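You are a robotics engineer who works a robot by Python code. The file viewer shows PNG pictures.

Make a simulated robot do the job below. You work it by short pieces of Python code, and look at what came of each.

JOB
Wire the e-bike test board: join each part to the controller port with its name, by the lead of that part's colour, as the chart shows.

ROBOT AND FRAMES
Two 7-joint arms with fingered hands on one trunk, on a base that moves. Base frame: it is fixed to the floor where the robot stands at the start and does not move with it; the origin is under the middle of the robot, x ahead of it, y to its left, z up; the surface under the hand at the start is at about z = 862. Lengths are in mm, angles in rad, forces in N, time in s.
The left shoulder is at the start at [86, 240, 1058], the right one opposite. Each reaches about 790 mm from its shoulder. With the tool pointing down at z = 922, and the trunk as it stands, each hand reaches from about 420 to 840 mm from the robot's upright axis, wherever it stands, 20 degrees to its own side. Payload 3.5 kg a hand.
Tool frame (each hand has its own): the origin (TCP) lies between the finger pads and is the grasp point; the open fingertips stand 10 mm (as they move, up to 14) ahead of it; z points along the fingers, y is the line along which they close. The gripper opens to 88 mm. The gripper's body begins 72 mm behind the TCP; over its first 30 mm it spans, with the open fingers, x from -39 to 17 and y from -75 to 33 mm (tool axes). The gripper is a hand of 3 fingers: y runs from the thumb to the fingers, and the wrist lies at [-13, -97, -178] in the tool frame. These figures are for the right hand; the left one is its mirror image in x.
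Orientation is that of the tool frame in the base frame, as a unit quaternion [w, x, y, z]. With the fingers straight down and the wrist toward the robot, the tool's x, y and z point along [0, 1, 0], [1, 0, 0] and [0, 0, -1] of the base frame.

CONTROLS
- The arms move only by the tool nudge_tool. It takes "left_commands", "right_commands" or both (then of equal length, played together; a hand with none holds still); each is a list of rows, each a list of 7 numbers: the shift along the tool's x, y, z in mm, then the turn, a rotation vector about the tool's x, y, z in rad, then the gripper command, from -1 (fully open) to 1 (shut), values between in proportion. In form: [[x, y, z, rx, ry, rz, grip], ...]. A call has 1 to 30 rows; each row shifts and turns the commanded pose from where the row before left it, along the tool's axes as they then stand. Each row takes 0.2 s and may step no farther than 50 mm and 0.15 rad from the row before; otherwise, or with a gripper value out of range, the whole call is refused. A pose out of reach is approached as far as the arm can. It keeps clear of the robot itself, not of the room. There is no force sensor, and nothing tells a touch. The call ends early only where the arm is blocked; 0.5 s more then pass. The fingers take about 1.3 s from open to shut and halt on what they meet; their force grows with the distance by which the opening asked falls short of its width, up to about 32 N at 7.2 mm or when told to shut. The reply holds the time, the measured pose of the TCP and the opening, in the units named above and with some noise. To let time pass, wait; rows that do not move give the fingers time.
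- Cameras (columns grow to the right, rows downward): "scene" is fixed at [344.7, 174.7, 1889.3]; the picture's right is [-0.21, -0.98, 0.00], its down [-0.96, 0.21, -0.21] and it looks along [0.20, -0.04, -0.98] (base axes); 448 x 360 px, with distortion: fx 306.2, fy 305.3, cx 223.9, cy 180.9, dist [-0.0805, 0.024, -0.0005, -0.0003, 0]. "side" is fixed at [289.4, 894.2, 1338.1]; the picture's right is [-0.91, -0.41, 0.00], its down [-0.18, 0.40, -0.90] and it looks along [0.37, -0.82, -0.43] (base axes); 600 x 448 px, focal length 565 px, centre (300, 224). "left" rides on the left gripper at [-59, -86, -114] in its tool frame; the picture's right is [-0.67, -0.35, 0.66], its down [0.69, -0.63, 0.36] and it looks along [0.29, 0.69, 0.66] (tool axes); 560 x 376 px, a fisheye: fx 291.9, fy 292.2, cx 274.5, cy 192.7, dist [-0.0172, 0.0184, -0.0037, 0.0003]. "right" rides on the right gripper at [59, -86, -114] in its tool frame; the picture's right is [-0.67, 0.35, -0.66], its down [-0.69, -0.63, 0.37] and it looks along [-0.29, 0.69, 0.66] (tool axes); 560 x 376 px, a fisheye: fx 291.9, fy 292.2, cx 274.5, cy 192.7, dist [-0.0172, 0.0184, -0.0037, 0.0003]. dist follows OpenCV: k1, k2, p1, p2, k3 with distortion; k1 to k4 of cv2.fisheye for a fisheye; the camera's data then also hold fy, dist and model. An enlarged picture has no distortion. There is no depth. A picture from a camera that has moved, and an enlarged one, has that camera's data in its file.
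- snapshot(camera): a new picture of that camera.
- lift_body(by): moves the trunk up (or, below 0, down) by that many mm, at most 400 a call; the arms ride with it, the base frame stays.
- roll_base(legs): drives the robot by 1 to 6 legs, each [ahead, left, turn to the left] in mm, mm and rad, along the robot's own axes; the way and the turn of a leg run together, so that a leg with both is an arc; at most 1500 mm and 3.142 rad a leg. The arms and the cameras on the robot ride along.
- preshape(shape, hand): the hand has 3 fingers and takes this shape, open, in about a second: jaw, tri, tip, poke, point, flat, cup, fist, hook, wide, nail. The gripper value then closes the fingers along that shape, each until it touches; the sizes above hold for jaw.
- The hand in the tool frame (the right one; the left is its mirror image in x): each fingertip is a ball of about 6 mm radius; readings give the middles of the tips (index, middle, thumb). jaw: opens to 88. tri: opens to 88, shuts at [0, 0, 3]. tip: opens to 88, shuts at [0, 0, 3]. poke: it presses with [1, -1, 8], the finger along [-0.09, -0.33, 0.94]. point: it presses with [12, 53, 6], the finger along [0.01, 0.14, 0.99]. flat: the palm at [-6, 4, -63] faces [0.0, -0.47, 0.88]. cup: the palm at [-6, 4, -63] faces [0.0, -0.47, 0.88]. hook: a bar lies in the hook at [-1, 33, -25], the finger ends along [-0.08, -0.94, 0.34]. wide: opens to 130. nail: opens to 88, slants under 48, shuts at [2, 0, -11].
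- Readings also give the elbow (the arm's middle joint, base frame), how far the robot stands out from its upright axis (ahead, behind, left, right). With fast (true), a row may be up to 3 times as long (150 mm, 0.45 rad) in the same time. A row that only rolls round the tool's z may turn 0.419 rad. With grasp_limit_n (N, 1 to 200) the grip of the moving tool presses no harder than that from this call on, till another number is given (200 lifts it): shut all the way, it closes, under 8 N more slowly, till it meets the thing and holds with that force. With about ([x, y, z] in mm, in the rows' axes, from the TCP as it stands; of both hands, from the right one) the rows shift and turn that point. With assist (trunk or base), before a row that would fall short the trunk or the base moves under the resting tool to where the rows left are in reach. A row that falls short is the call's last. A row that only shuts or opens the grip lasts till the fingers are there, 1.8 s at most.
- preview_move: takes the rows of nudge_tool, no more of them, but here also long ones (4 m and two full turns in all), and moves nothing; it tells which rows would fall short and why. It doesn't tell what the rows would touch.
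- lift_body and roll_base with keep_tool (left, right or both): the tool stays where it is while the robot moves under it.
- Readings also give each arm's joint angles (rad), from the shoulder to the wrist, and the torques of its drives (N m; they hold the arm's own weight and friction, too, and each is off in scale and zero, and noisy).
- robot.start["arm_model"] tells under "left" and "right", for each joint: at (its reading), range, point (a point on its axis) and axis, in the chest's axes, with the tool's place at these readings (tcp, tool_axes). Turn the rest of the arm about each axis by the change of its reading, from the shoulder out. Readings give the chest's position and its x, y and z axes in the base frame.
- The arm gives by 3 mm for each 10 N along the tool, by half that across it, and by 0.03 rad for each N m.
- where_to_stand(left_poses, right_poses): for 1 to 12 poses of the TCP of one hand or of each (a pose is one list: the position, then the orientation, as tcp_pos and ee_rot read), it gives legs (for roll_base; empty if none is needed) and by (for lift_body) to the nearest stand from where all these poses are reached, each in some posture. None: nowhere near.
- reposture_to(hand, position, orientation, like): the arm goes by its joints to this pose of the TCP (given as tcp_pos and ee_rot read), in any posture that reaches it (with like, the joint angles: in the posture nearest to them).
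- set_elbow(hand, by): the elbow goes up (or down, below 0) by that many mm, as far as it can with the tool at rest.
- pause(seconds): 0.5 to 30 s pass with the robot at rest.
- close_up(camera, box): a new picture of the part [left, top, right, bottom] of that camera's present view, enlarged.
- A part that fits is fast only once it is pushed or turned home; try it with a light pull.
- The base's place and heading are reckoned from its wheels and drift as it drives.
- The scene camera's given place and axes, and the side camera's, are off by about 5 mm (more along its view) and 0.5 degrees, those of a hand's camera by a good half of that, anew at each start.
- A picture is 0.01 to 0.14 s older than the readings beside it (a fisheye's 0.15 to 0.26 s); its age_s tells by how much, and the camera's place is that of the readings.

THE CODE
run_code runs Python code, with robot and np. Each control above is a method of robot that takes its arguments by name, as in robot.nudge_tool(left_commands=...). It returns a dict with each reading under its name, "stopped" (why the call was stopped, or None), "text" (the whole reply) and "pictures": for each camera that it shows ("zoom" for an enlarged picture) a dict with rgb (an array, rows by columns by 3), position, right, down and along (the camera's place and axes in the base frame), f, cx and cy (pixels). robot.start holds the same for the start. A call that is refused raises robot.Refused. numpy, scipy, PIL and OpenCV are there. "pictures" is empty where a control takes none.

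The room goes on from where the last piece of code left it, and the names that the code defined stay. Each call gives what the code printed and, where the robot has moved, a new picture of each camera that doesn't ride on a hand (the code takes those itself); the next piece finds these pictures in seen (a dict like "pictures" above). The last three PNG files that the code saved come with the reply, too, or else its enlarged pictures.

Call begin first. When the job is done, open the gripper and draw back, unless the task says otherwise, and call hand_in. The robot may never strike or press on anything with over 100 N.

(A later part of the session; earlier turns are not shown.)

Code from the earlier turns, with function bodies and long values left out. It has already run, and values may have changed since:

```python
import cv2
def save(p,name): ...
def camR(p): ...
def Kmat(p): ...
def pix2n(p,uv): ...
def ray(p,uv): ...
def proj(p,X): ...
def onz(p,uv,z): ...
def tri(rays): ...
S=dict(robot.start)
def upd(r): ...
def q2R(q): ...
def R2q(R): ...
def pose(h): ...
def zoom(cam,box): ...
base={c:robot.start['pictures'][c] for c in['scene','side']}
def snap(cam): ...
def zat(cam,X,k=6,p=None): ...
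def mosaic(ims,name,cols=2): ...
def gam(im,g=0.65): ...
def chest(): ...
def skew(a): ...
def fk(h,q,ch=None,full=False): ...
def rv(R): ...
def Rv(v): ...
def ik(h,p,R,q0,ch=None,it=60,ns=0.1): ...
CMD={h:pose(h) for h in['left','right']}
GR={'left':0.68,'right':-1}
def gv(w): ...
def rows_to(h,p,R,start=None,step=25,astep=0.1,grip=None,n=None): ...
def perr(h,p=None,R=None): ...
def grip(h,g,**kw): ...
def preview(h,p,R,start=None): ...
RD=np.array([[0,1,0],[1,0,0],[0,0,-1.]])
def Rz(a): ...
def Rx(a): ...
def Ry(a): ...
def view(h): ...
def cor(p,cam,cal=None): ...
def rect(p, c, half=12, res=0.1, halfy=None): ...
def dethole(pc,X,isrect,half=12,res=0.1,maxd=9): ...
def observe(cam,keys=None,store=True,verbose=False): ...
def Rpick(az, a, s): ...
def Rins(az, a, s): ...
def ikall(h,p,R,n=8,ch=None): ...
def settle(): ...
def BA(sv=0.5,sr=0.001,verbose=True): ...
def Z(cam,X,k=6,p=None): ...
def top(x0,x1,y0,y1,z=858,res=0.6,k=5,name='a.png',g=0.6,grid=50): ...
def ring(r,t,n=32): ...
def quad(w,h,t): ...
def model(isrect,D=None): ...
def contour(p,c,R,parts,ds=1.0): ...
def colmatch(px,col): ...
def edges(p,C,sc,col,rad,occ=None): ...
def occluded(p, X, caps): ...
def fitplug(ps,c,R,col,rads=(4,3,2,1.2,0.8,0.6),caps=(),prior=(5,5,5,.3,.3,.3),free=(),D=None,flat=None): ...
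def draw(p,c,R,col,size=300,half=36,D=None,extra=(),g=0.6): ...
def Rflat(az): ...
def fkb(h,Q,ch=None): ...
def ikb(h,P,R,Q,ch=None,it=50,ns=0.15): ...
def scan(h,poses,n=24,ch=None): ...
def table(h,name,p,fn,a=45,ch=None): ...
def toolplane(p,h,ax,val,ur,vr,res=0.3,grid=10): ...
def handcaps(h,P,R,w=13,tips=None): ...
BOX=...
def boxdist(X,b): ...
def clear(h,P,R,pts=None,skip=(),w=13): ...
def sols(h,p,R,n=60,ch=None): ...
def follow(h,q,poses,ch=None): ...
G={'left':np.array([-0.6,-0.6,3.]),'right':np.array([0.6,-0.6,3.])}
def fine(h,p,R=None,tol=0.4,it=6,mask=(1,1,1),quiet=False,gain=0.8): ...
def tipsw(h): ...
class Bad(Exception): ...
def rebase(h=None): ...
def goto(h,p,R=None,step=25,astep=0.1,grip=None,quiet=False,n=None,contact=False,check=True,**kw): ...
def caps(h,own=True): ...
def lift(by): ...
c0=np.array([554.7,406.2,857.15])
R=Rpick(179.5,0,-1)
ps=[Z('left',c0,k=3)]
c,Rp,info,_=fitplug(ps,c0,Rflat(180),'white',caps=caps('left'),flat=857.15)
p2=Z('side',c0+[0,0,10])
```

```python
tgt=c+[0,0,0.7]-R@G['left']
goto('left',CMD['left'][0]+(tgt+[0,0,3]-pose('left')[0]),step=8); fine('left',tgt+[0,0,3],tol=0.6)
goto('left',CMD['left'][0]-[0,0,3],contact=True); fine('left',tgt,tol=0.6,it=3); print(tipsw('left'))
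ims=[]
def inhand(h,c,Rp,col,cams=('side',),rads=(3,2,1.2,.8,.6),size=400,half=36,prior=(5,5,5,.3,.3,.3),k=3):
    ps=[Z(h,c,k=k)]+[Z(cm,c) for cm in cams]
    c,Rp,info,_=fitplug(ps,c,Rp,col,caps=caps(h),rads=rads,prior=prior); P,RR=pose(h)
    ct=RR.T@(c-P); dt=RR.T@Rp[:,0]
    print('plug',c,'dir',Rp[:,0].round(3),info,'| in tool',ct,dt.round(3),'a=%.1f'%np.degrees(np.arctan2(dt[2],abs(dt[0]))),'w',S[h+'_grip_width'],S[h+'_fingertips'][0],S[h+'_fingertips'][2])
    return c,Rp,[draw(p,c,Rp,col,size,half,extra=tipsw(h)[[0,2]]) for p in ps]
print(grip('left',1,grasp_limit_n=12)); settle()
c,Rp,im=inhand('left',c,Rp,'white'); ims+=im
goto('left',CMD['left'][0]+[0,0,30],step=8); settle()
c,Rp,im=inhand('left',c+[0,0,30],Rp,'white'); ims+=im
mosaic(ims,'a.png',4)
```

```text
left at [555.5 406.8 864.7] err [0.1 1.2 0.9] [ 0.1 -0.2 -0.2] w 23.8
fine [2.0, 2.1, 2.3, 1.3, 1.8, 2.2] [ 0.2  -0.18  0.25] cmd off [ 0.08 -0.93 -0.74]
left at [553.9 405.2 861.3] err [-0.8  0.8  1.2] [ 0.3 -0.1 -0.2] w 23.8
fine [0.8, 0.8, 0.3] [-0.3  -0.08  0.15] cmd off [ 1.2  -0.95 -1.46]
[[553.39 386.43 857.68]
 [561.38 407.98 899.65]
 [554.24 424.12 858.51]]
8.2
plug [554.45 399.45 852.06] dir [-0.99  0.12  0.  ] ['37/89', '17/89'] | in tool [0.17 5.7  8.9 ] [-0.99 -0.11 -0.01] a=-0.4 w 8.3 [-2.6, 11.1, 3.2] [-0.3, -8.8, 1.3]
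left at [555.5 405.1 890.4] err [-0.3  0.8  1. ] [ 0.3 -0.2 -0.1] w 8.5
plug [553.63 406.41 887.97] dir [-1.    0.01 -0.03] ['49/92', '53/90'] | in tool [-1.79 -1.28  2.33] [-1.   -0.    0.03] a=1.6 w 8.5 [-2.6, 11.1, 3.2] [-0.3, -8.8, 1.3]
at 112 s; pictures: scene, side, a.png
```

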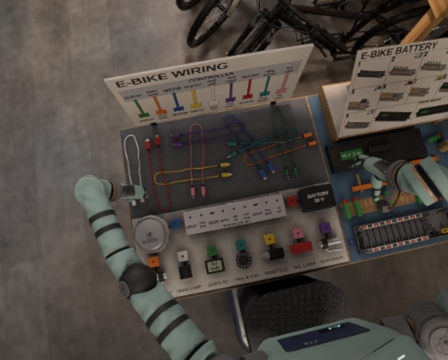

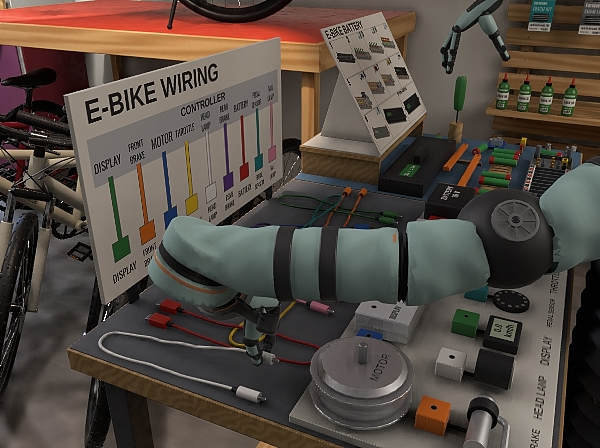

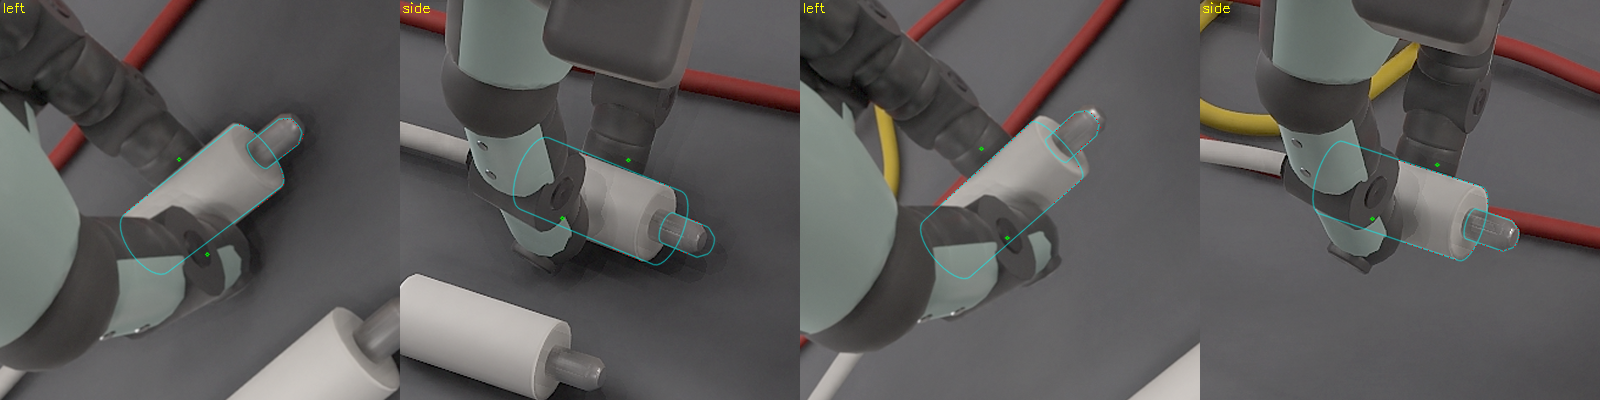

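```python
ims=[]
for cam,k in[('left',4),('side',6),('scene',6)]:
    p=Z(cam,c,k=k); c2,R2,info,_=fitplug([p],c,Rp,'white',caps=caps('left'),rads=(2,1.2,.8,.6,.5),prior=(2,2,2,.2,.2,.2)); P,RR=pose('left')
    print(cam,c2,R2[:,0].round(3),info,RR.T@(c2-P))
    ims.append(draw(p,c2,R2,'white',520,32,extra=tipsw('left')[[0,2]]))
mosaic(ims,'a.png',3)
```

```text
left [552.5  404.86 886.02] [-0.99  0.12  0.1 ] ['48/87'] [-2.91  0.29  4.27]
side [553.21 407.37 888.73] [-1.    0.01 -0.03] ['54/91'] [-2.22 -2.24  1.57]
scene [553.91 405.23 886.96] [-1.    0.07  0.05] ['42/96'] [-1.5  -0.1   3.33]
at 112 s; pictures: a.png
```

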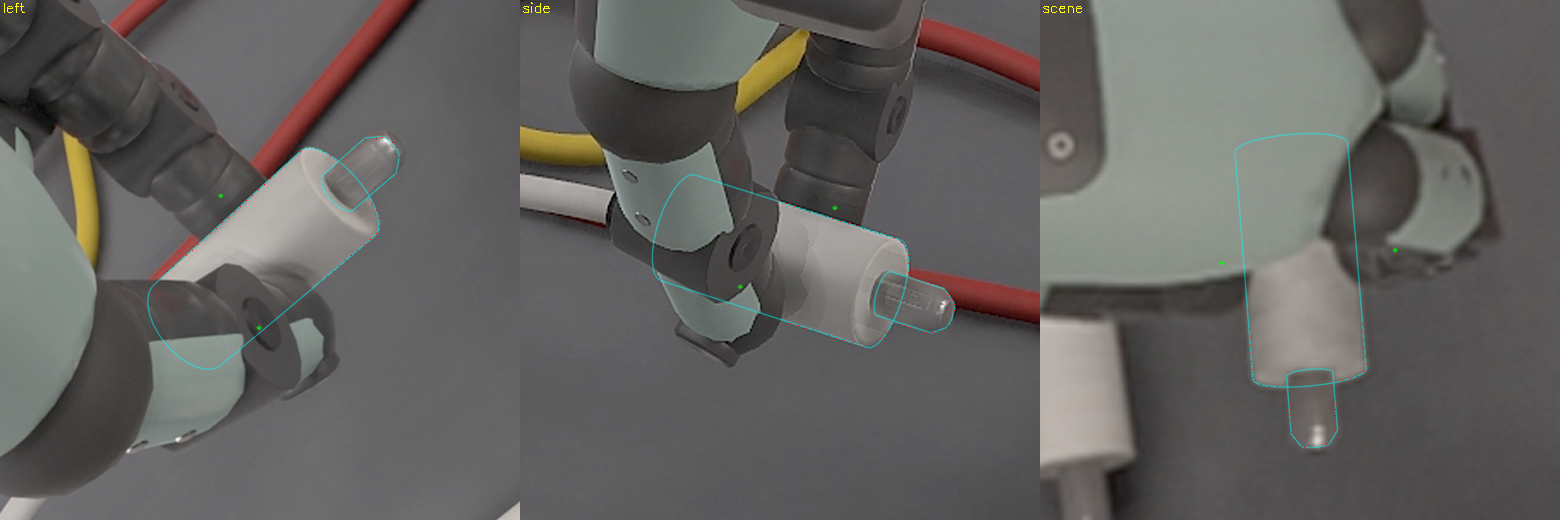

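```python
R=Rpick(-90,0,-1)
goto('left',(545,350,905),Rpick(-135,0,-1),step=15)
goto('left',(545,280,895),R,step=15); settle()
P,RR=pose('left'); c,Rp,im=inhand('left',P+RR@[-2,0,3.5],Rflat(-95),'white',cams=('scene',),prior=(2,2,2,.2,.2,.2))
goto('left',(545,280,863),R,step=8); goto('left',CMD['left'][0]+[0,0,860.8-pose('left')[0][2]],contact=True)
grip('left',gv(24)); goto('left',CMD['left'][0]+[0,0,40],step=10); settle()
p=Z('left',(545,280,857),k=2); mosaic(im+[cv2.resize(gam(p),(600,400))],'a.png',3)
print(S['left_joint angles'])
```

```text
left at [543.8 350.3 905.2] err [-1.2  0.3  0.2] [-0.1  0.1 -0.2] w 8.0
left at [544.3 280.6 896.2] err [-0.7  0.6  1.2] [-0.2 -0.5  0.2] w 8.0
plug [545.32 280.01 893.83] dir [ 0.01 -1.    0.  ] ['59/93', '21/95'] | in tool [-0.99  1.2   2.18] [-1.    0.01 -0.  ] a=-0.1 w 8.0 [-2.6, 11.1, 3.2] [-0.9, -9.7, 2.8]
left at [542.6 281.1 863.4] err [-2.4  1.1  0.4] [ 0.2  0.  -0.2] w 8.0
left at [542.5 280.3 862.5] err [-2.5  0.3  2.1] [0. 0. 0.] w 8.0
left at [544.5 279.2 901.1] err [-0.5 -0.8  0.7] [ 0.1 -0.1 -0. ] w 23.1
[0.611, 0.876, -0.438, 1.805, 1.093, -1.546, 1.114]
at 124 s; pictures: scene, side, a.png
```

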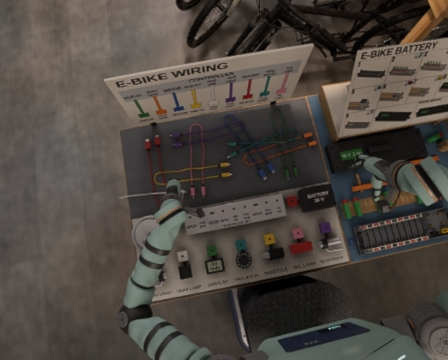

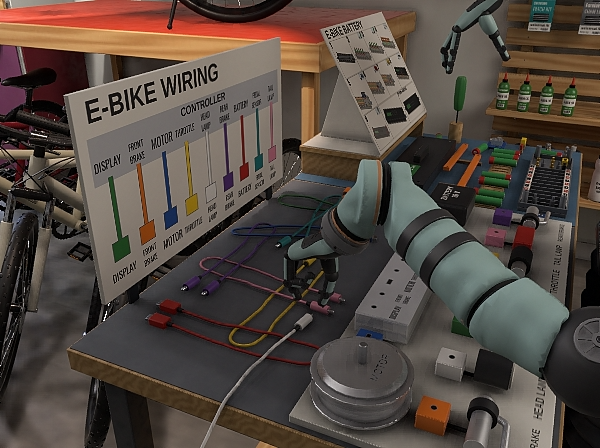

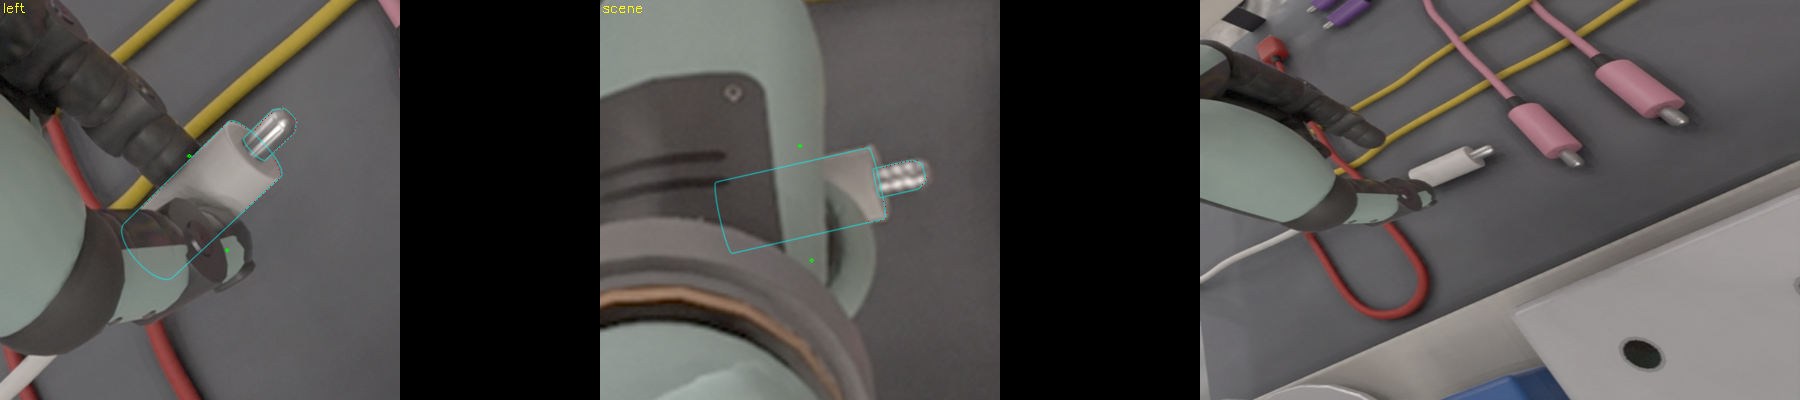

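```python
ps=[Z('left',(540,285,857),k=3),Z('side',(540,285,857))]
c,Rp,info,_=fitplug(ps,(540,283,857.15),Rflat(-100),'white',rads=(8,6,4,3,2,1,.6),flat=857.15); print(c,Rp[:,0],info)
mosaic([draw(p,c,Rp,'white',400,45) for p in ps]+[gam(zoom('scene',[70,150,190,246])),gam(snap('left'))],'a.png',2)
```

```text
[543.31 283.5  857.15] [ 0.28 -0.96 -0.  ] ['15/98', '4/64']
at 128 s; pictures: a.png
```

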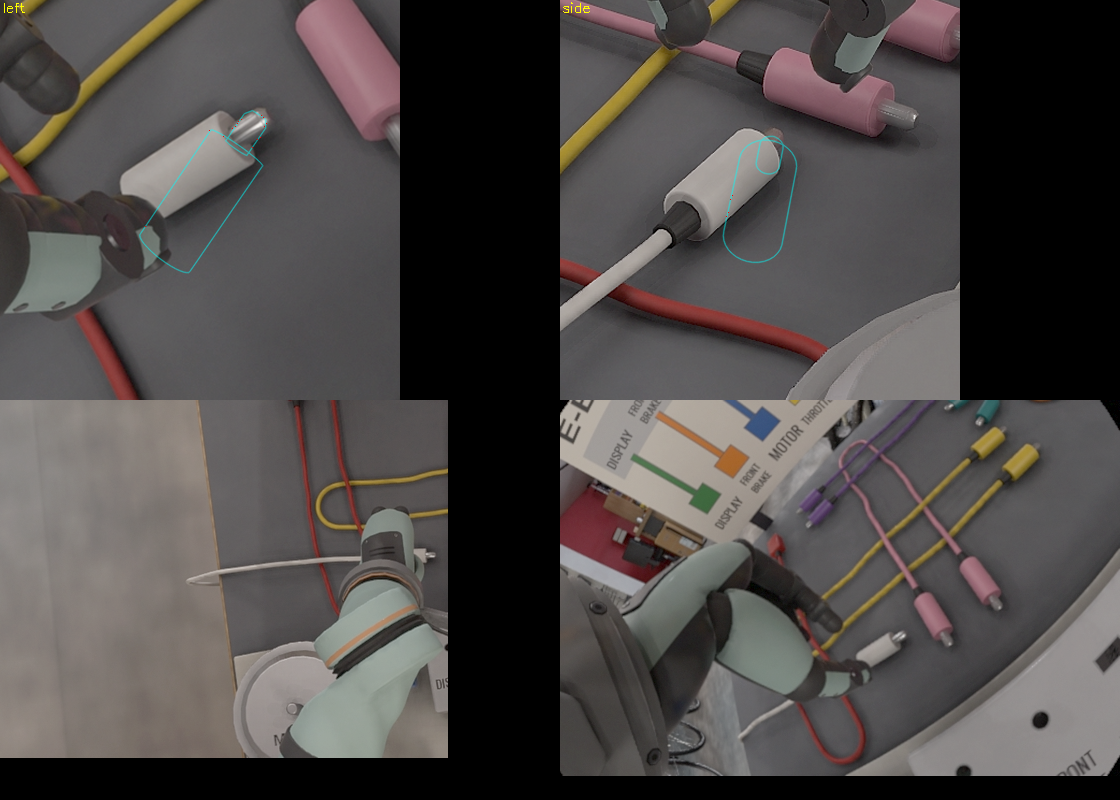

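```python
def blob(p,c0,az,col,half=40,res=0.3,z=857.15):
    c0=np.array([c0[0],c0[1],z]); im=rect(p,c0,half,res).astype(np.float32); m=(colmatch(im,col)>0.5).astype(np.uint8)
    m=cv2.morphologyEx(m,cv2.MORPH_CLOSE,np.ones((3,3),np.uint8))
    m=cv2.morphologyEx(m,cv2.MORPH_OPEN,cv2.getStructuringElement(cv2.MORPH_ELLIPSE,(int(7.5/res),)*2))
    n,lab,st,cen=cv2.connectedComponentsWithStats(m)
    k=min(range(1,n),key=lambda k:np.hypot(*(cen[k]*res-half))+(100 if st[k,4]*res*res<120 else 0))
    ii,jj=np.nonzero(lab==k); X=np.c_[c0[0]+half-(ii+.5)*res,c0[1]+half-(jj+.5)*res]; w,v=np.linalg.eigh(np.cov(X.T)); d=v[:,1]
    if d@[np.cos(np.radians(az)),np.sin(np.radians(az))]<0: d=-d
    return np.r_[X.mean(0),z],np.degrees(np.arctan2(d[1],d[0]))
def azof(Rp): return float(np.degrees(np.arctan2(Rp[1,0],Rp[0,0])))
ps=[Z('left',(548,285,857),k=3),Z('side',(548,285,857))]
c,az=blob(ps[0],(548,285),-100,'white'); print(c,az)
c,Rp,info,_=fitplug(ps,c,Rflat(az),'white',rads=(3,2,1.2,.8,.6),flat=857.15,caps=caps('left')); print(c,azof(Rp),info)
mosaic([draw(p,c,Rp,'white',300,40) for p in ps],'a.png',2)
A=50
R=Rpick(azof(Rp),A,-1); tgt=c+[0,0,0.5]-R@G['left']
print(preview('left',tgt,R))
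f=follow('left',S['left_joint angles'],[(tgt+[0,0,40],R),(tgt,R)])[-1]; print(f[:3],clear('left',tgt,R,f[3],skip=(0,3),w=24))
```

```text
[552.14 282.94 857.15] -105.86825819841229
[551.5  282.76 857.16] -100.19881930940147 ['69/92', '2/74']
every row is in reach
left fingertips at the last pose, as now bent (base frame): [[569.0, 280.0, 858.0], [555.0, 321.0, 881.0], [534.0, 286.0, 859.0]]
(np.float64(0.8355908855230192), np.float64(7.318140636199272e-13), array([ 0.53,  0.68, -0.09,  1.13,  2.01, -1.32,  0.21])) [(-11.3, 15, 'motor'), (-10.2, 11, 'motor'), (-0.6, 13, 'shaft')]
at 132 s; pictures: scene, side, a.png
```

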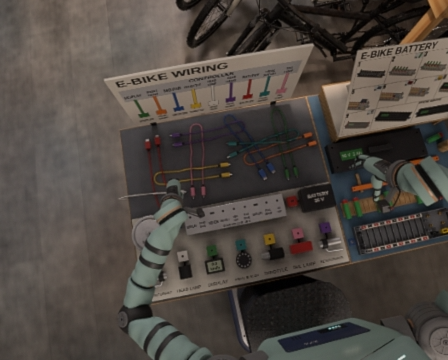

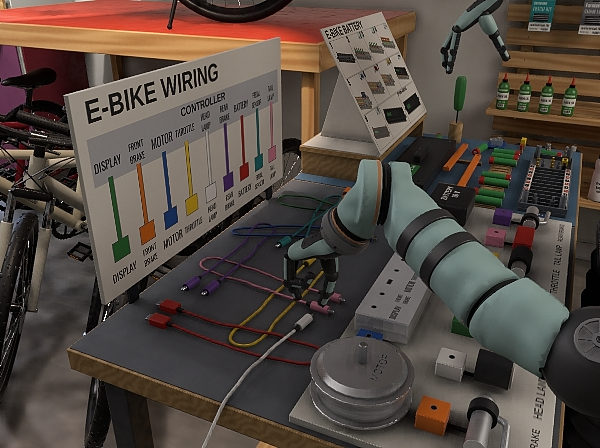

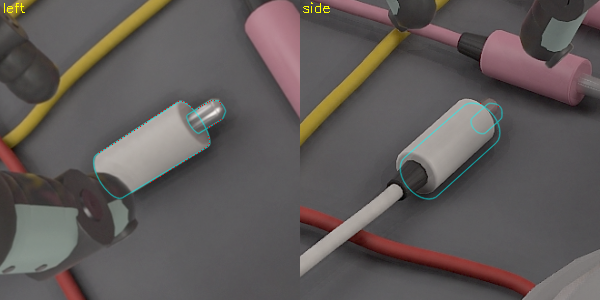

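```python
def gridim(p,k=1.0,g=0.6,step=50):
    im=cv2.resize(gam(p,g),None,fx=k,fy=k,interpolation=cv2.INTER_CUBIC); return im
pm=Z('side',(445,395,900),k=3.5); pb=Z('side',(440,-150,900),k=5); sb_=Z('scene',(440,-150,900),k=5); sm=Z('scene',(445,395,900),k=5)
def wire(p,segs):
    im=gam(p).copy()
    for X in segs: cv2.polylines(im,[np.round(proj(p,X)).astype(np.int32)],False,(0,255,0),1,cv2.LINE_AA)
    return im
def circ(c,r): a=np.linspace(0,2*np.pi,40); return np.c_[c[0]+r*np.cos(a),c[1]+r*np.sin(a),np.full(40,c[2])]
def boxtop(b): (x0,y0,_),(x1,y1,z)=b; return np.array([[x0,y0,z],[x1,y0,z],[x1,y1,z],[x0,y1,z],[x0,y0,z]])
ms=[circ((448,398,903),52),np.array([[448,398,903],[448,398,925]])]
mosaic([wire(pm,ms),wire(sm,ms),wire(pb,[boxtop(BOX['batt']),boxtop(BOX['ctrl'])]),wire(sb_,[boxtop(BOX['batt']),boxtop(BOX['ctrl'])])],'a.png')
sd=cor(base['side'],'side');sc_=cor(base['scene'],'scene')
print(tri([ray(sd,(65,96)),ray(sc_,(104,79))]),tri([ray(sd,(280,38)),ray(sc_,(313,44))]))
```

```text
(array([ 822.82,  386.94, 1180.3 ]), [0.6498632670260857, 0.64986326702597]) (array([ 805.68, -172.54, 1180.27]), [2.2124576736057944, 2.21245767360592])
at 136 s; pictures: a.png
```

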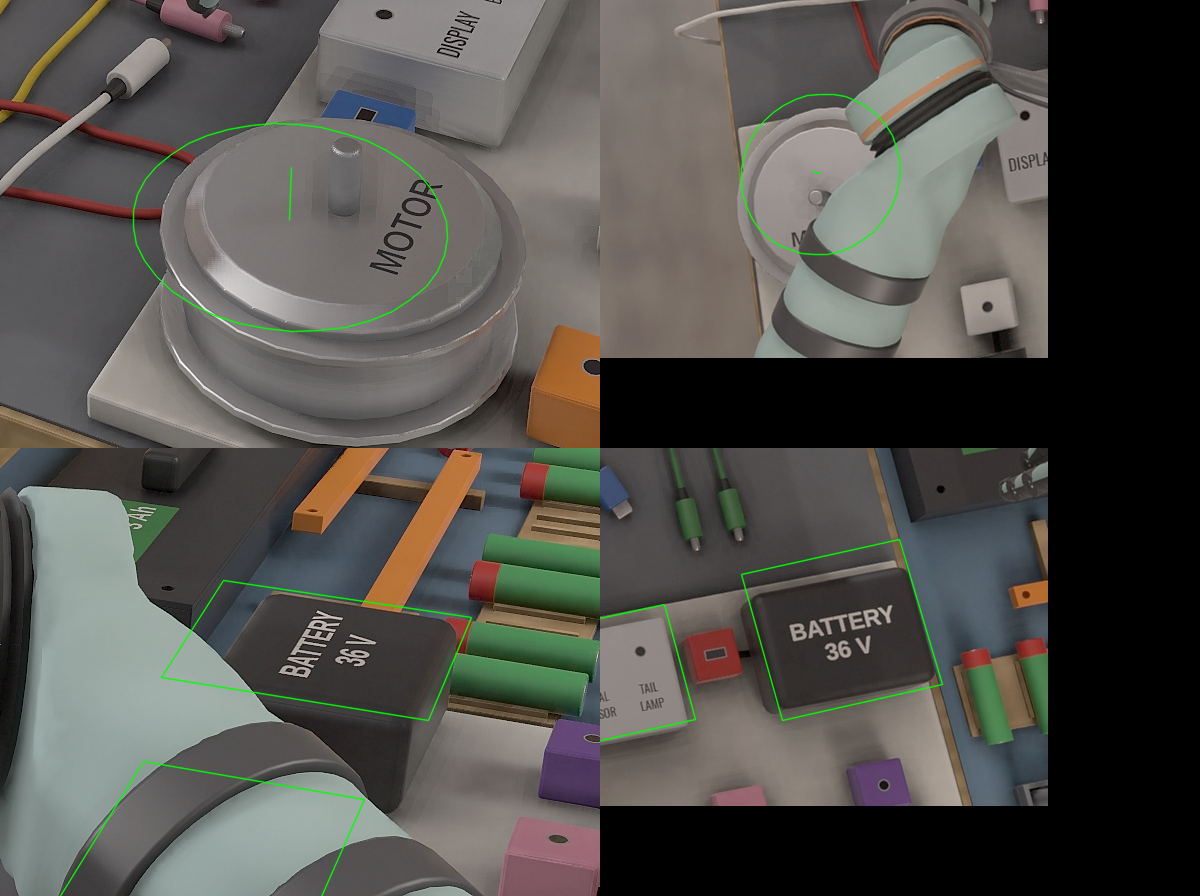

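```python
print('shaft top',tri([ray(pm,(346,148)),ray(sm,(215,198))]))
st=tri([ray(pm,(346,148)),ray(sm,(215,198))])[0]
o,d=ray(pm,(344,209)); t=np.linalg.norm(st[:2]-o[:2])/np.linalg.norm(d[:2]); print('shaft foot',o+t*d)
print('batt',tri([ray(pb,(458,622-448)),ray(sb_,(338,680-448))]),tri([ray(pb,(395,722-448)),ray(sb_,(178,710-448))]),onz(sb_,(152,592-448),908))
BOX['chart']=([800,-175,0],[835,390,1182])
for a in(35,40,45,50):
    R=Rpick(azof(Rp),a,-1); tgt=c+[0,0,0.5]-R@G['left']; f=follow('left',S['left_joint angles'],[(tgt+[0,0,40],R),(tgt,R)])[-1]; print(a,f[3][[3,4,5,6]].round(0).tolist())
```

```text
shaft top (array([430.05, 396.17, 936.81]), [0.26513684250095293, 0.265136842501088])
shaft foot [429.82 396.11 912.15]
batt (array([ 388.96, -213.86,  905.41]), [0.7539233110076285, 0.7539233110076258]) (array([ 394.26, -105.  ,  904.92]), [2.492718495504542, 2.4927184955043953]) [ 471.45 -108.6   908.  ]
35 [[190.0, 431.0, 998.0], [285.0, 439.0, 985.0], [477.0, 413.0, 998.0], [505.0, 382.0, 962.0]]
40 [[192.0, 425.0, 994.0], [286.0, 439.0, 978.0], [479.0, 424.0, 988.0], [507.0, 391.0, 954.0]]
45 [[195.0, 417.0, 988.0], [287.0, 436.0, 970.0], [481.0, 435.0, 976.0], [508.0, 399.0, 945.0]]
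50 [[198.0, 410.0, 984.0], [289.0, 433.0, 963.0], [483.0, 445.0, 964.0], [509.0, 406.0, 936.0]]
at 136 s; pictures: none, as the robot has not moved
```

```python
BOX['motor']=([375,340,0],[488,452,912]); BOX['shaft']=([424,390,0],[436,402,937]); BOX['batt']=([390,-215,0],[472,-104,907])
def descend(h,tgt,R,pre=3.0,tol=0.7):
    goto(h,CMD[h][0]+(tgt+[0,0,pre]-pose(h)[0]),R,step=8,quiet=True); fine(h,tgt+[0,0,pre],tol=tol,it=4,quiet=True)
    goto(h,CMD[h][0]+(tgt-pose(h)[0]),R,contact=True,quiet=True); fine(h,tgt,tol=tol,it=2,quiet=True)
    print('down: off',(pose(h)[0]-tgt).round(1),'cmd',(CMD[h][0]-tgt).round(1),'tips z',tipsw(h)[[0,2],2].round(1))
R=Rpick(azof(Rp),0,-1); tgt=c+[0,0,0.8]-R@G['left']
goto('left',tgt+[0,0,25],R); descend('left',tgt,R)
print(grip('left',1,grasp_limit_n=15))
goto('left',CMD['left'][0]+[0,0,50],step=10)
ims=[gam(zoom('scene',[60,90,280,266]))]
for y in(200,120,40):
    goto('left',(560,y,920),Rpick(-100,0,-1),step=12); ims.append(gam(zoom('scene',[60,90,280,266])))
mosaic(ims,'a.png')
```

```text
left at [551.2 284.3 887.2] err [-1.   1.1  1.2] [ 0.   0.  -0.3] w 23.1
down: off [ 1.2  0.6 -0.3] cmd [ 1.6 -0.  -2.4] tips z [858.3 857.8]
5.7
left at [551.9 284.9 909. ] err [-1.9  1.7  0.4] [-0.1 -0.2 -0.2] w 6.8
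left at [558.7 199.4 921.7] err [-1.3 -0.6  1.7] [-0.  -0.2 -0.3] w 6.8
left at [558.2 120.4 920.9] err [-1.8  0.4  0.9] [-0.1 -0.1 -0.4] w 6.8
left at [557.4  40.1 920.3] err [-2.6  0.1  0.3] [-0.  -0.2 -0.3] w 6.8
at 153 s; pictures: scene, side, a.png
```

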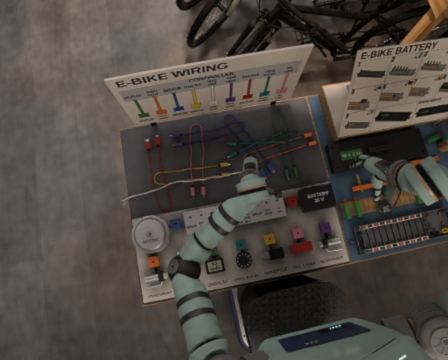

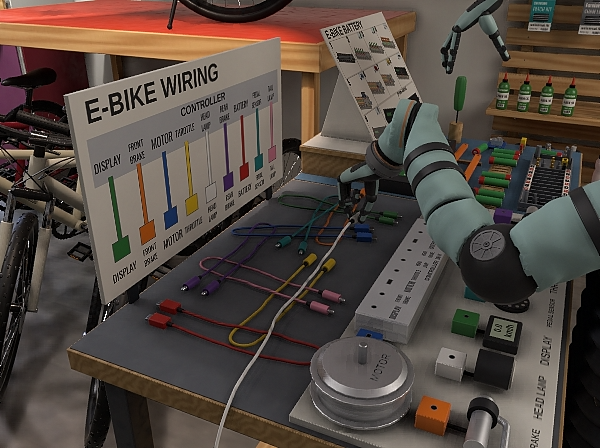

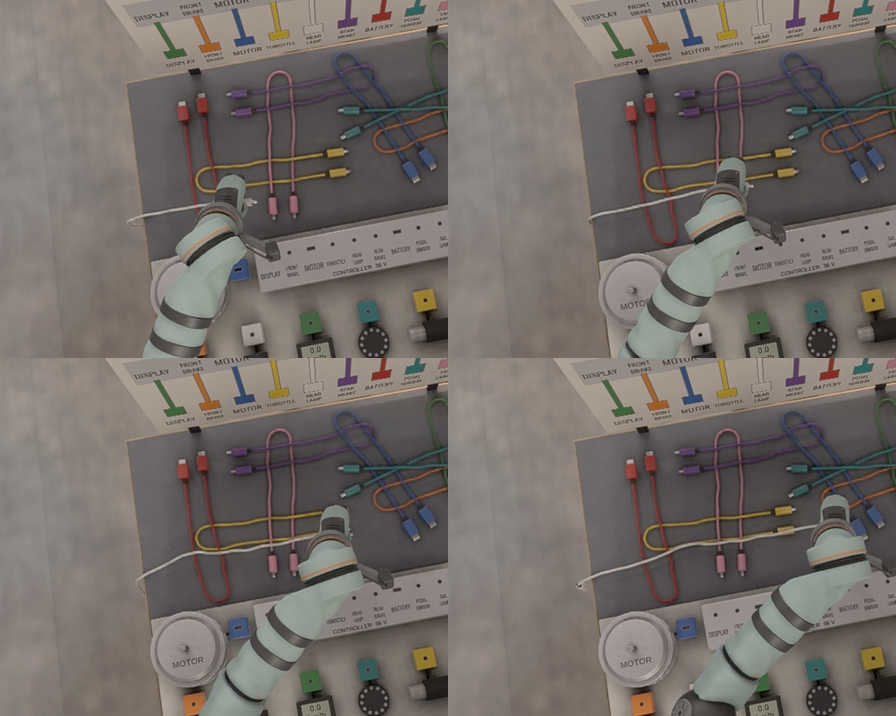

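```python
P,RR=pose('left'); ims=[cv2.resize(gam(Z('left',P,k=3)),(448,300))]
for y,z in((0,960),(-50,960),(-100,950)):
    goto('left',(565,y,z),Rpick(-100,0,-1),step=8); ims.append(gam(zoom('scene',[100,140,212,230])))
mosaic(ims,'a.png')
```

```text
left at [564.7  -1.3 959.6] err [-0.3 -1.3 -0.4] [-0.  -0.2 -0.3] w 6.8
left at [561.4 -50.3 960. ] err [-3.6 -0.3  0. ] [-0.  -0.2 -0.3] w 6.8
left at [564.1 -99.5 949.3] err [-0.9  0.5 -0.7] [-0.  -0.2 -0.3] w 6.8
at 160 s; pictures: scene, side, a.png
```

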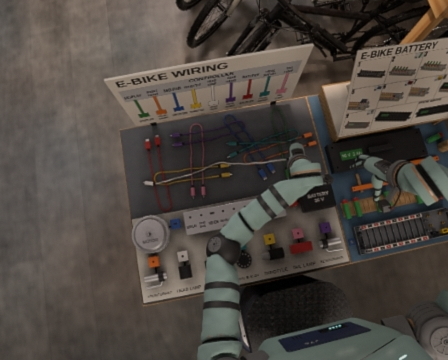

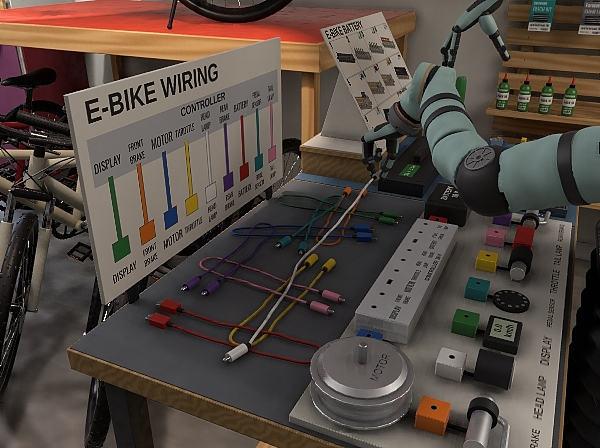

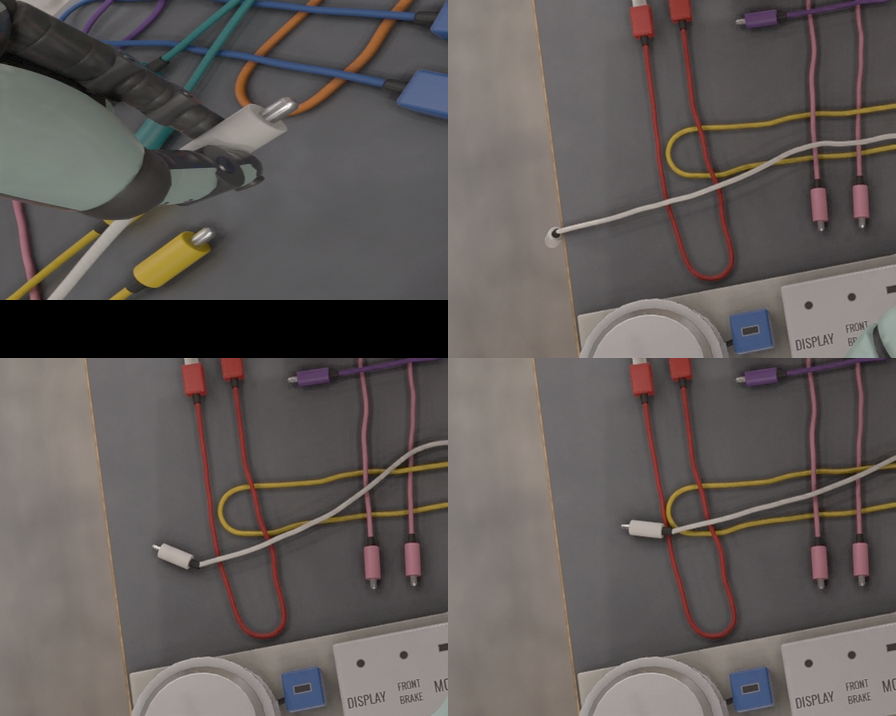

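```python
def setdown(h,xy,R):
    goto(h,(xy[0],xy[1],868),R,step=10,quiet=True)
    goto(h,CMD[h][0]+[0,0,860.6-pose(h)[0][2]],contact=True,quiet=True); print('set',pose(h)[0])
    grip(h,gv(24)); goto(h,CMD[h][0]+[0,0,35],step=10,quiet=True); settle()
def locate(h,c0,az,col,show=True,z=None,k=3):
    z=z or (856.1 if col in('blue','red') else 857.15)
    p=Z(h,(c0[0],c0[1],z),k=k); c,az=blob(p,c0,az,col,z=z)
    c,Rp,info,_=fitplug([p],c,Rflat(az),col,rads=(4,3,2,1.2,.8,.6),flat=z,caps=caps(h) if h in('left','right') else ()); print('located',c.round(1),round(azof(Rp),1),info)
    return c,Rp,draw(p,c,Rp,col,300,42)
goto('left',(540,70,920),Rpick(-100,0,-1),step=12); setdown('left',(535,70),Rpick(-100,0,-1))
c,Rp,im=locate('left',(535,70),-100,'white')
R=Rpick(azof(Rp),50,-1); tgt=c+[0,0,0.6]-R@G['left']
f=follow('left',S['left_joint angles'],[(tgt+[0,0,40],R),(tgt,R)])[-1]; print(f[:3],clear('left',tgt,R,f[3],skip=(0,3),w=24))
goto('left',tgt+[0,0,45],R); settle()
P,RR,pts,_=fk('left',S['left_joint angles'],full=True); print(S['left_joint angles'],clear('left',tgt,R,pts-[0,0,45],skip=(0,3),w=24))
c,Rp,im2=locate('left',c,azof(Rp),'white'); mosaic([im,im2],'a.png')
```

```text
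left at [538.6  72.7 919.8] err [-1.4  2.7 -0.2] [-0.1 -0.2 -0.3] w 6.2
set [534.5  71.1 860.1]
located [529.2  64.8 857.2] -113.7 ['89/95']
(np.float64(0.9081634399926855), np.float64(6.660370049656469e-13), array([ 0.66,  0.51, -0.47,  1.32,  1.8 , -1.08,  0.38])) [(9.1, 1, 'table'), (9.8, 8, 'table'), (10.1, 4, 'table')]
left at [531.4  69.3 903.8] err [ 0.5  2.2 -0.4] [ 0.1 -0.  -0.1] w 24.6
[0.684, 0.564, -0.456, 1.459, 1.777, -1.136, 0.553] [(-9.3, 14, 'parts'), (-6.8, 13, 'parts'), (6.7, 13, 'motor')]
located [531.   66.5 857.2] -122.0 ['22/95']
at 172 s; pictures: scene, side, a.png
```

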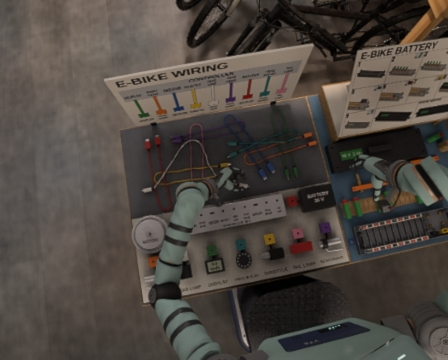

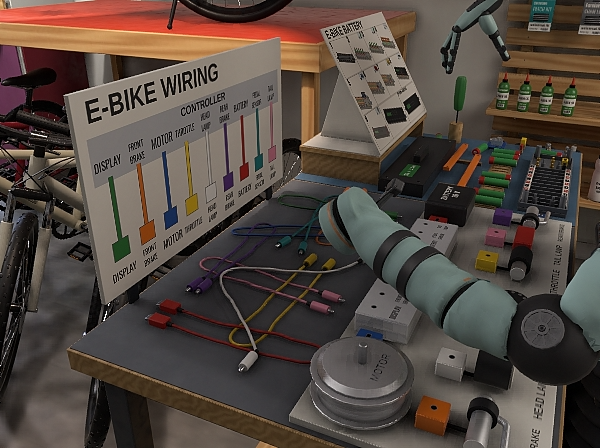

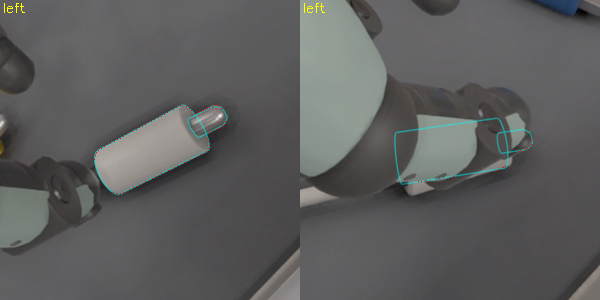

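```python
print(S['left_elbow']); 
def elbow(h,by):
    r=upd(robot.set_elbow(hand=h,by=by)); print('elbow',S[h+'_elbow'],S[h+'_joint angles'],perr(h)[0])
elbow('left',70)
c=np.array([529.2,64.8,857.15]); Rp=Rflat(-113.7)
goto('left',tgt+[0,0,8],R,step=10); settle(); print(S['left_elbow'])
p=Z('left',c,k=3); c,Rp,info,_=fitplug([p],c,Rp,'white',rads=(3,2,1.2,.8,.6),flat=857.15,caps=caps('left')); print(c,azof(Rp),info)
im=draw(p,c,Rp,'white',400,40,extra=tipsw('left')[[0,2]])
tgt=c+[0,0,0.6]-R@G['left']; descend('left',tgt,R); settle()
p=Z('left',c,k=3); mosaic([im,draw(p,c,Rp,'white',400,40,extra=tipsw('left')[[0,2]])],'a.png')
```

```text
[240.6, 363.4, 985.2]
elbow [267.1, 404.0, 1048.4] [0.869, 0.799, -0.881, 1.468, 2.018, -0.756, 0.407] [-0.88  1.64  0.48]
left at [530.8  69.1 866.6] err [-0.1  2.  -0.6] [ 0.1 -0.1  0. ] w 24.6
[257.1, 392.3, 1027.8]
[529.99  65.78 857.15] -113.86484406839212 ['50/87']
down: off [ 0.4  0.2 -0.1] cmd [ 1.2 -1.6  0. ] tips z [857.1 857. ]
at 178 s; pictures: scene, side, a.png
```

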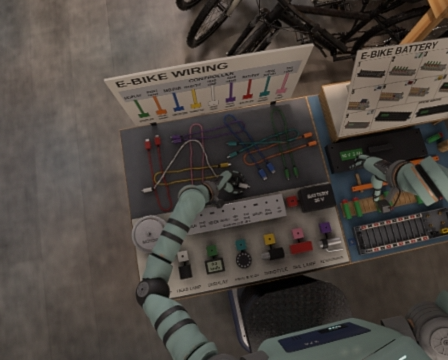

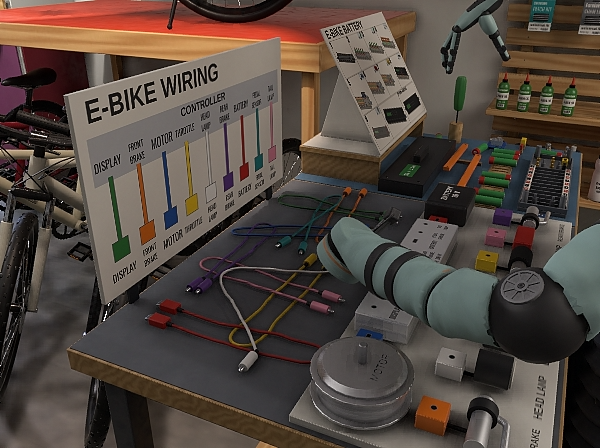

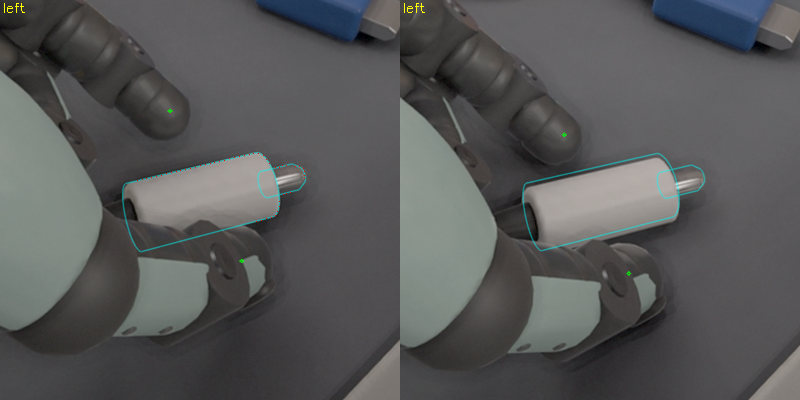

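```python
IH={}
def inh(h,col,init=None,rads=(3,2,1.2,.8,.6,.5),size=380,half=34,prior=(1.5,1.0,1.5,.15,.15,.15),verbose=True,extra=()):
    # plug pose in tool frame from own camera
    ct,Rt=init if init is not None else IH[h]
    P,RR=pose(h); p0=snap(h); p=Z(h,P+RR@(ct+6*Rt[:,0]),k=4,p=p0)
    c,Rp,info,_=fitplug([p],P+RR@ct,RR@Rt,col,caps=caps(h),rads=rads,prior=prior)
    ct=RR.T@(c-P); Rt=RR.T@Rp; IH[h]=(ct,Rt); dt=Rt[:,0]
    if verbose: print('in tool',ct.round(1),'a=%.1f side=%.1f'%(np.degrees(np.arctan2(dt[2],abs(dt[0]))),np.degrees(np.arcsin(dt[1]))),'tip',(ct+22.35*dt).round(1),info,'w',S[h+'_grip_width'],'| world dir',Rp[:,0].round(3))
    return draw(p,c,Rp,col,size,half,extra=extra)
print(grip('left',1,grasp_limit_n=15))
P,RR=pose('left'); IH['left']=(G['left'].copy(),RR.T@Rp)
goto('left',CMD['left'][0]+[0,0,25],step=8); settle(); ims=[inh('left','white')]
goto('left',(510,90,990),R); settle(); ims.append(inh('left','white'))
for m,q,pts in sols('left',(453.5,116,912),Rins(-60,50,-1)): print(round(m,2),q,pts[3],clear('left',np.array([453.5,116,912]),Rins(-60,50,-1),pts))
f=follow('left',S['left_joint angles'],[((500,100,990),Rpick(-100,0,-1)),((480,110,970),Rins(-90,50,-1)),((453.5,116,912),Rins(-90,50,-1))]+[((453.5,116,912),Rins(az,50,-1)) for az in(-60,-30,0,30,60,90)])
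for x in f: print(round(x[0],2),round(x[1],1),x[2],x[3][3])
mosaic(ims,'a.png')
```

```text
9.1
left at [531.9  67.9 883.7] err [-0.9  1.5 -0.6] [ 0.2 -0.   0. ] w 8.7
in tool [-0.5 -3.9  3.3] a=64.3 side=11.6 tip [-10.    0.6  23. ] ['41/73'] w 8.7 | world dir [-0.2  -0.95 -0.24]
left at [507.   92.5 989.4] err [-3.   2.5 -0.6] [ 0.3 -0.1  0.1] w 3.2
in tool [-2.6 -4.5  3.3] a=60.8 side=0.5 tip [-13.5  -4.3  22.9] ['9/83'] w 0.1 | world dir [-0.39 -0.9  -0.19]
0.5 [ 1.88  0.3  -2.06  1.51  2.17 -2.03  2.5 ] [ 356.95  182.99 1245.92] [(6.0, 0, 'ctrl'), (6.4, 3, 'ctrl'), (12.7, 4, 'ctrl')]
0.49 [ 1.9   0.29 -2.08  1.51 -2.29  2.   -1.98] [ 355.95  179.77 1249.05] [(6.0, 0, 'ctrl'), (6.4, 3, 'ctrl'), (12.7, 4, 'ctrl')]
0.5 0.0 [ 1.44  0.97 -1.3   2.01  1.34 -1.48  1.73] [ 314.29  399.65 1198.49]
0.51 0.0 [ 1.8   0.55 -1.77  1.83  1.76 -2.17  2.22] [ 359.49  258.4  1248.57]
0.65 0.0 [ 1.75  0.48 -1.9   1.86  1.68 -2.1   2.35] [ 362.96  243.99 1225.03]
0.49 0.0 [ 1.87  0.31 -2.04  1.51  2.17 -2.05  2.51] [ 357.84  186.02 1242.88]
0.2 0.0 [ 1.87  0.2  -2.16  1.15  2.66 -2.15  2.65] [ 354.16  160.54 1229.3 ]
0.0 151.8 [ 1.75  0.19 -2.13  0.79  2.86 -2.54  3.  ] [ 356.46  166.47 1193.63]
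0.0 900.7 [ 2.38 -0.4  -0.96  0.03  2.86 -2.86  2.64] [ 202.    -22.95 1296.95]
0.0 1578.6 [ 2.97  0.26  0.32  0.03  2.86 -2.86 -3.  ] [ 100.56  134.43 1503.41]
0.0 1493.7 [ 2.97  0.68 -0.27  0.03  1.85 -2.25 -3.  ] [  98.42  242.68 1518.41]
at 184 s; pictures: scene, side, a.png
```

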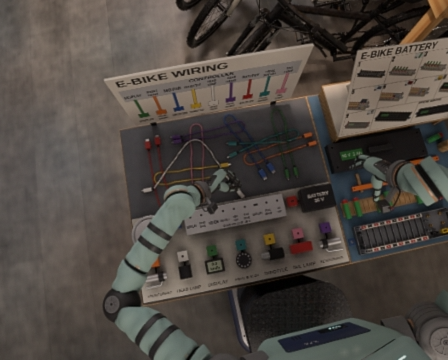

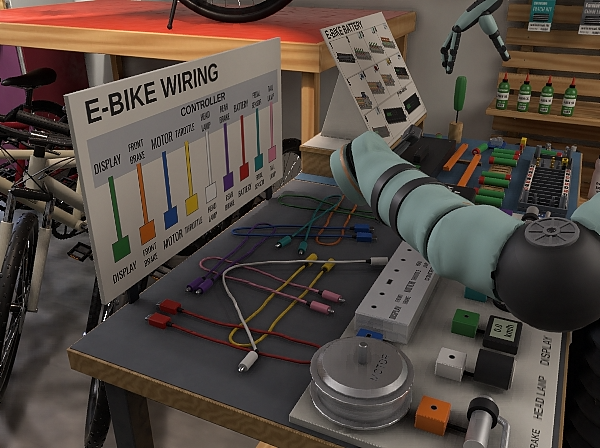

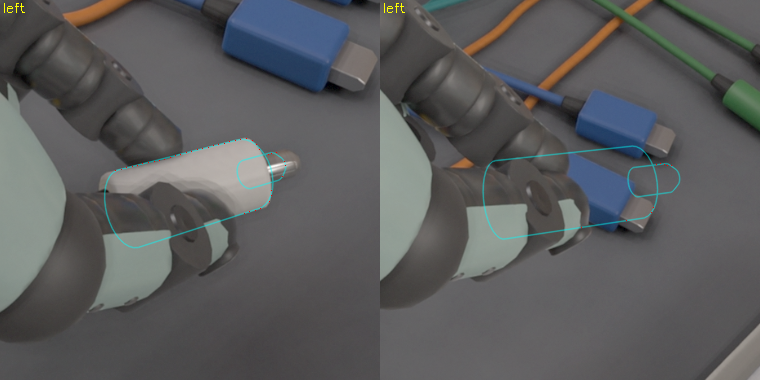

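```python
grip('left',gv(24))
goto('left',(525,90,920),Rpick(-115,20,-1)); settle()
p=Z('left',(515,80,857),k=2); mosaic([gam(p),gam(rect(p,np.array([520,80,857.]),60,0.3))],'a.png')
```

```text
left at [523.9  92.9 920.1] err [-1.1  2.9  0.1] [ 0.2  0.1 -0.2] w 20.8
at 187 s; pictures: scene, side, a.png
```

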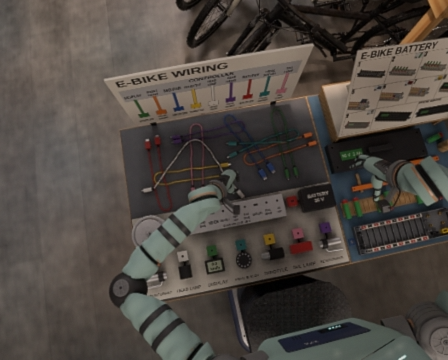

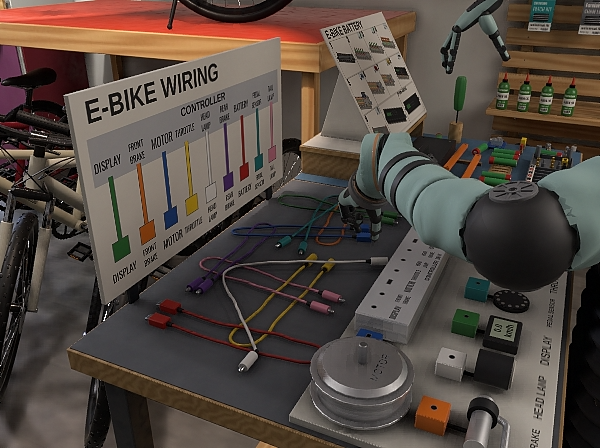

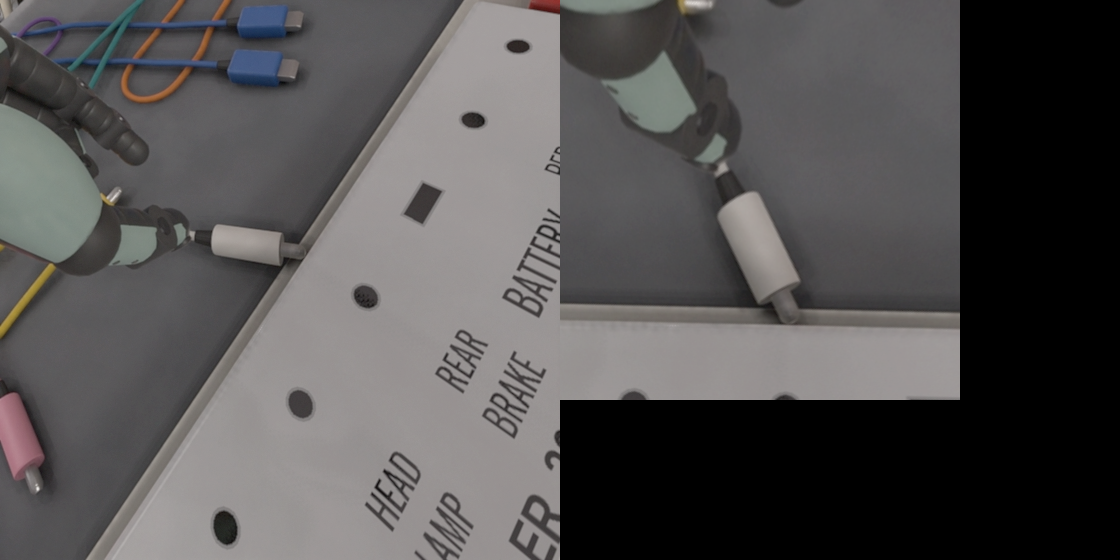

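```python
ps=[Z('left',(503,81,860),k=4),Z('side',(503,81,860))]
c,az=blob(ps[0],(503,81),-155,'white',z=859); c,Rp,info,_=fitplug(ps,c,Rflat(az)@Ry(-10),'white',caps=caps('left')); print(c,Rp[:,0],azof(Rp),info)
ims=[draw(p,c,Rp,'white',380,34) for p in ps]
R=Rpick(azof(Rp),0,-1); tgt=c-2*Rp[:,0]+[0,0,0.3]-R@G['left']
goto('left',tgt+[0,0,30],R); descend('left',tgt,R)
print(grip('left',1,grasp_limit_n=5),S['left_fingertips']); P,RR=pose('left'); IH['left']=(RR.T@(c-P),RR.T@Rp)
goto('left',CMD['left'][0]+[0,0,25],step=8); settle(); ims.append(inh('left','white'))
for i in range(3): upd(robot.pause(seconds=3)); print(S['left_grip_width'],S['left_fingertips'])
ims.append(inh('left','white')); mosaic(ims,'a.png',4)
```

```text
[501.43  81.78 865.84] [-0.9  -0.43  0.  ] -154.62725466890032 ['92/108', '41/91']
left at [503.2  84.4 899. ] err [-0.8  2.1 -0.1] [ 0.4 -0.  -0.1] w 20.8
down: off [ 0.1 -0.  -0.9] cmd [ 0.2 -1.6 -1.4] tips z [864.6 865. ]
8.6 [[-0.6, 8.2, 2.6], [7.9, -2.5, -43.6], [0.2, -11.8, 3.5]]
left at [504.5  83.5 892.8] err [0.3 2.7 0. ] [ 0.3 -0.2  0.2] w 8.2
in tool [-3.9 -0.6  1.9] a=-6.9 side=-4.5 tip [-26.   -2.4  -0.7] ['60/88'] w 8.2 | world dir [-0.93 -0.35  0.12]
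8.2 [[-1.1, 10.0, 3.2], [7.7, -3.4, -47.0], [-0.1, -11.1, 3.2]]
7.4 [[-1.1, 10.1, 4.5], [8.5, -2.0, -47.8], [-0.1, -11.1, 3.2]]
7.4 [[-1.1, 10.1, 4.5], [8.5, -2.0, -47.8], [-0.1, -11.1, 3.2]]
in tool [-4.  -0.2  2. ] a=-6.9 side=-3.0 tip [-26.1  -1.4  -0.7] ['61/89'] w 7.4 | world dir [-0.92 -0.38  0.12]
at 206 s; pictures: scene, side, a.png
```

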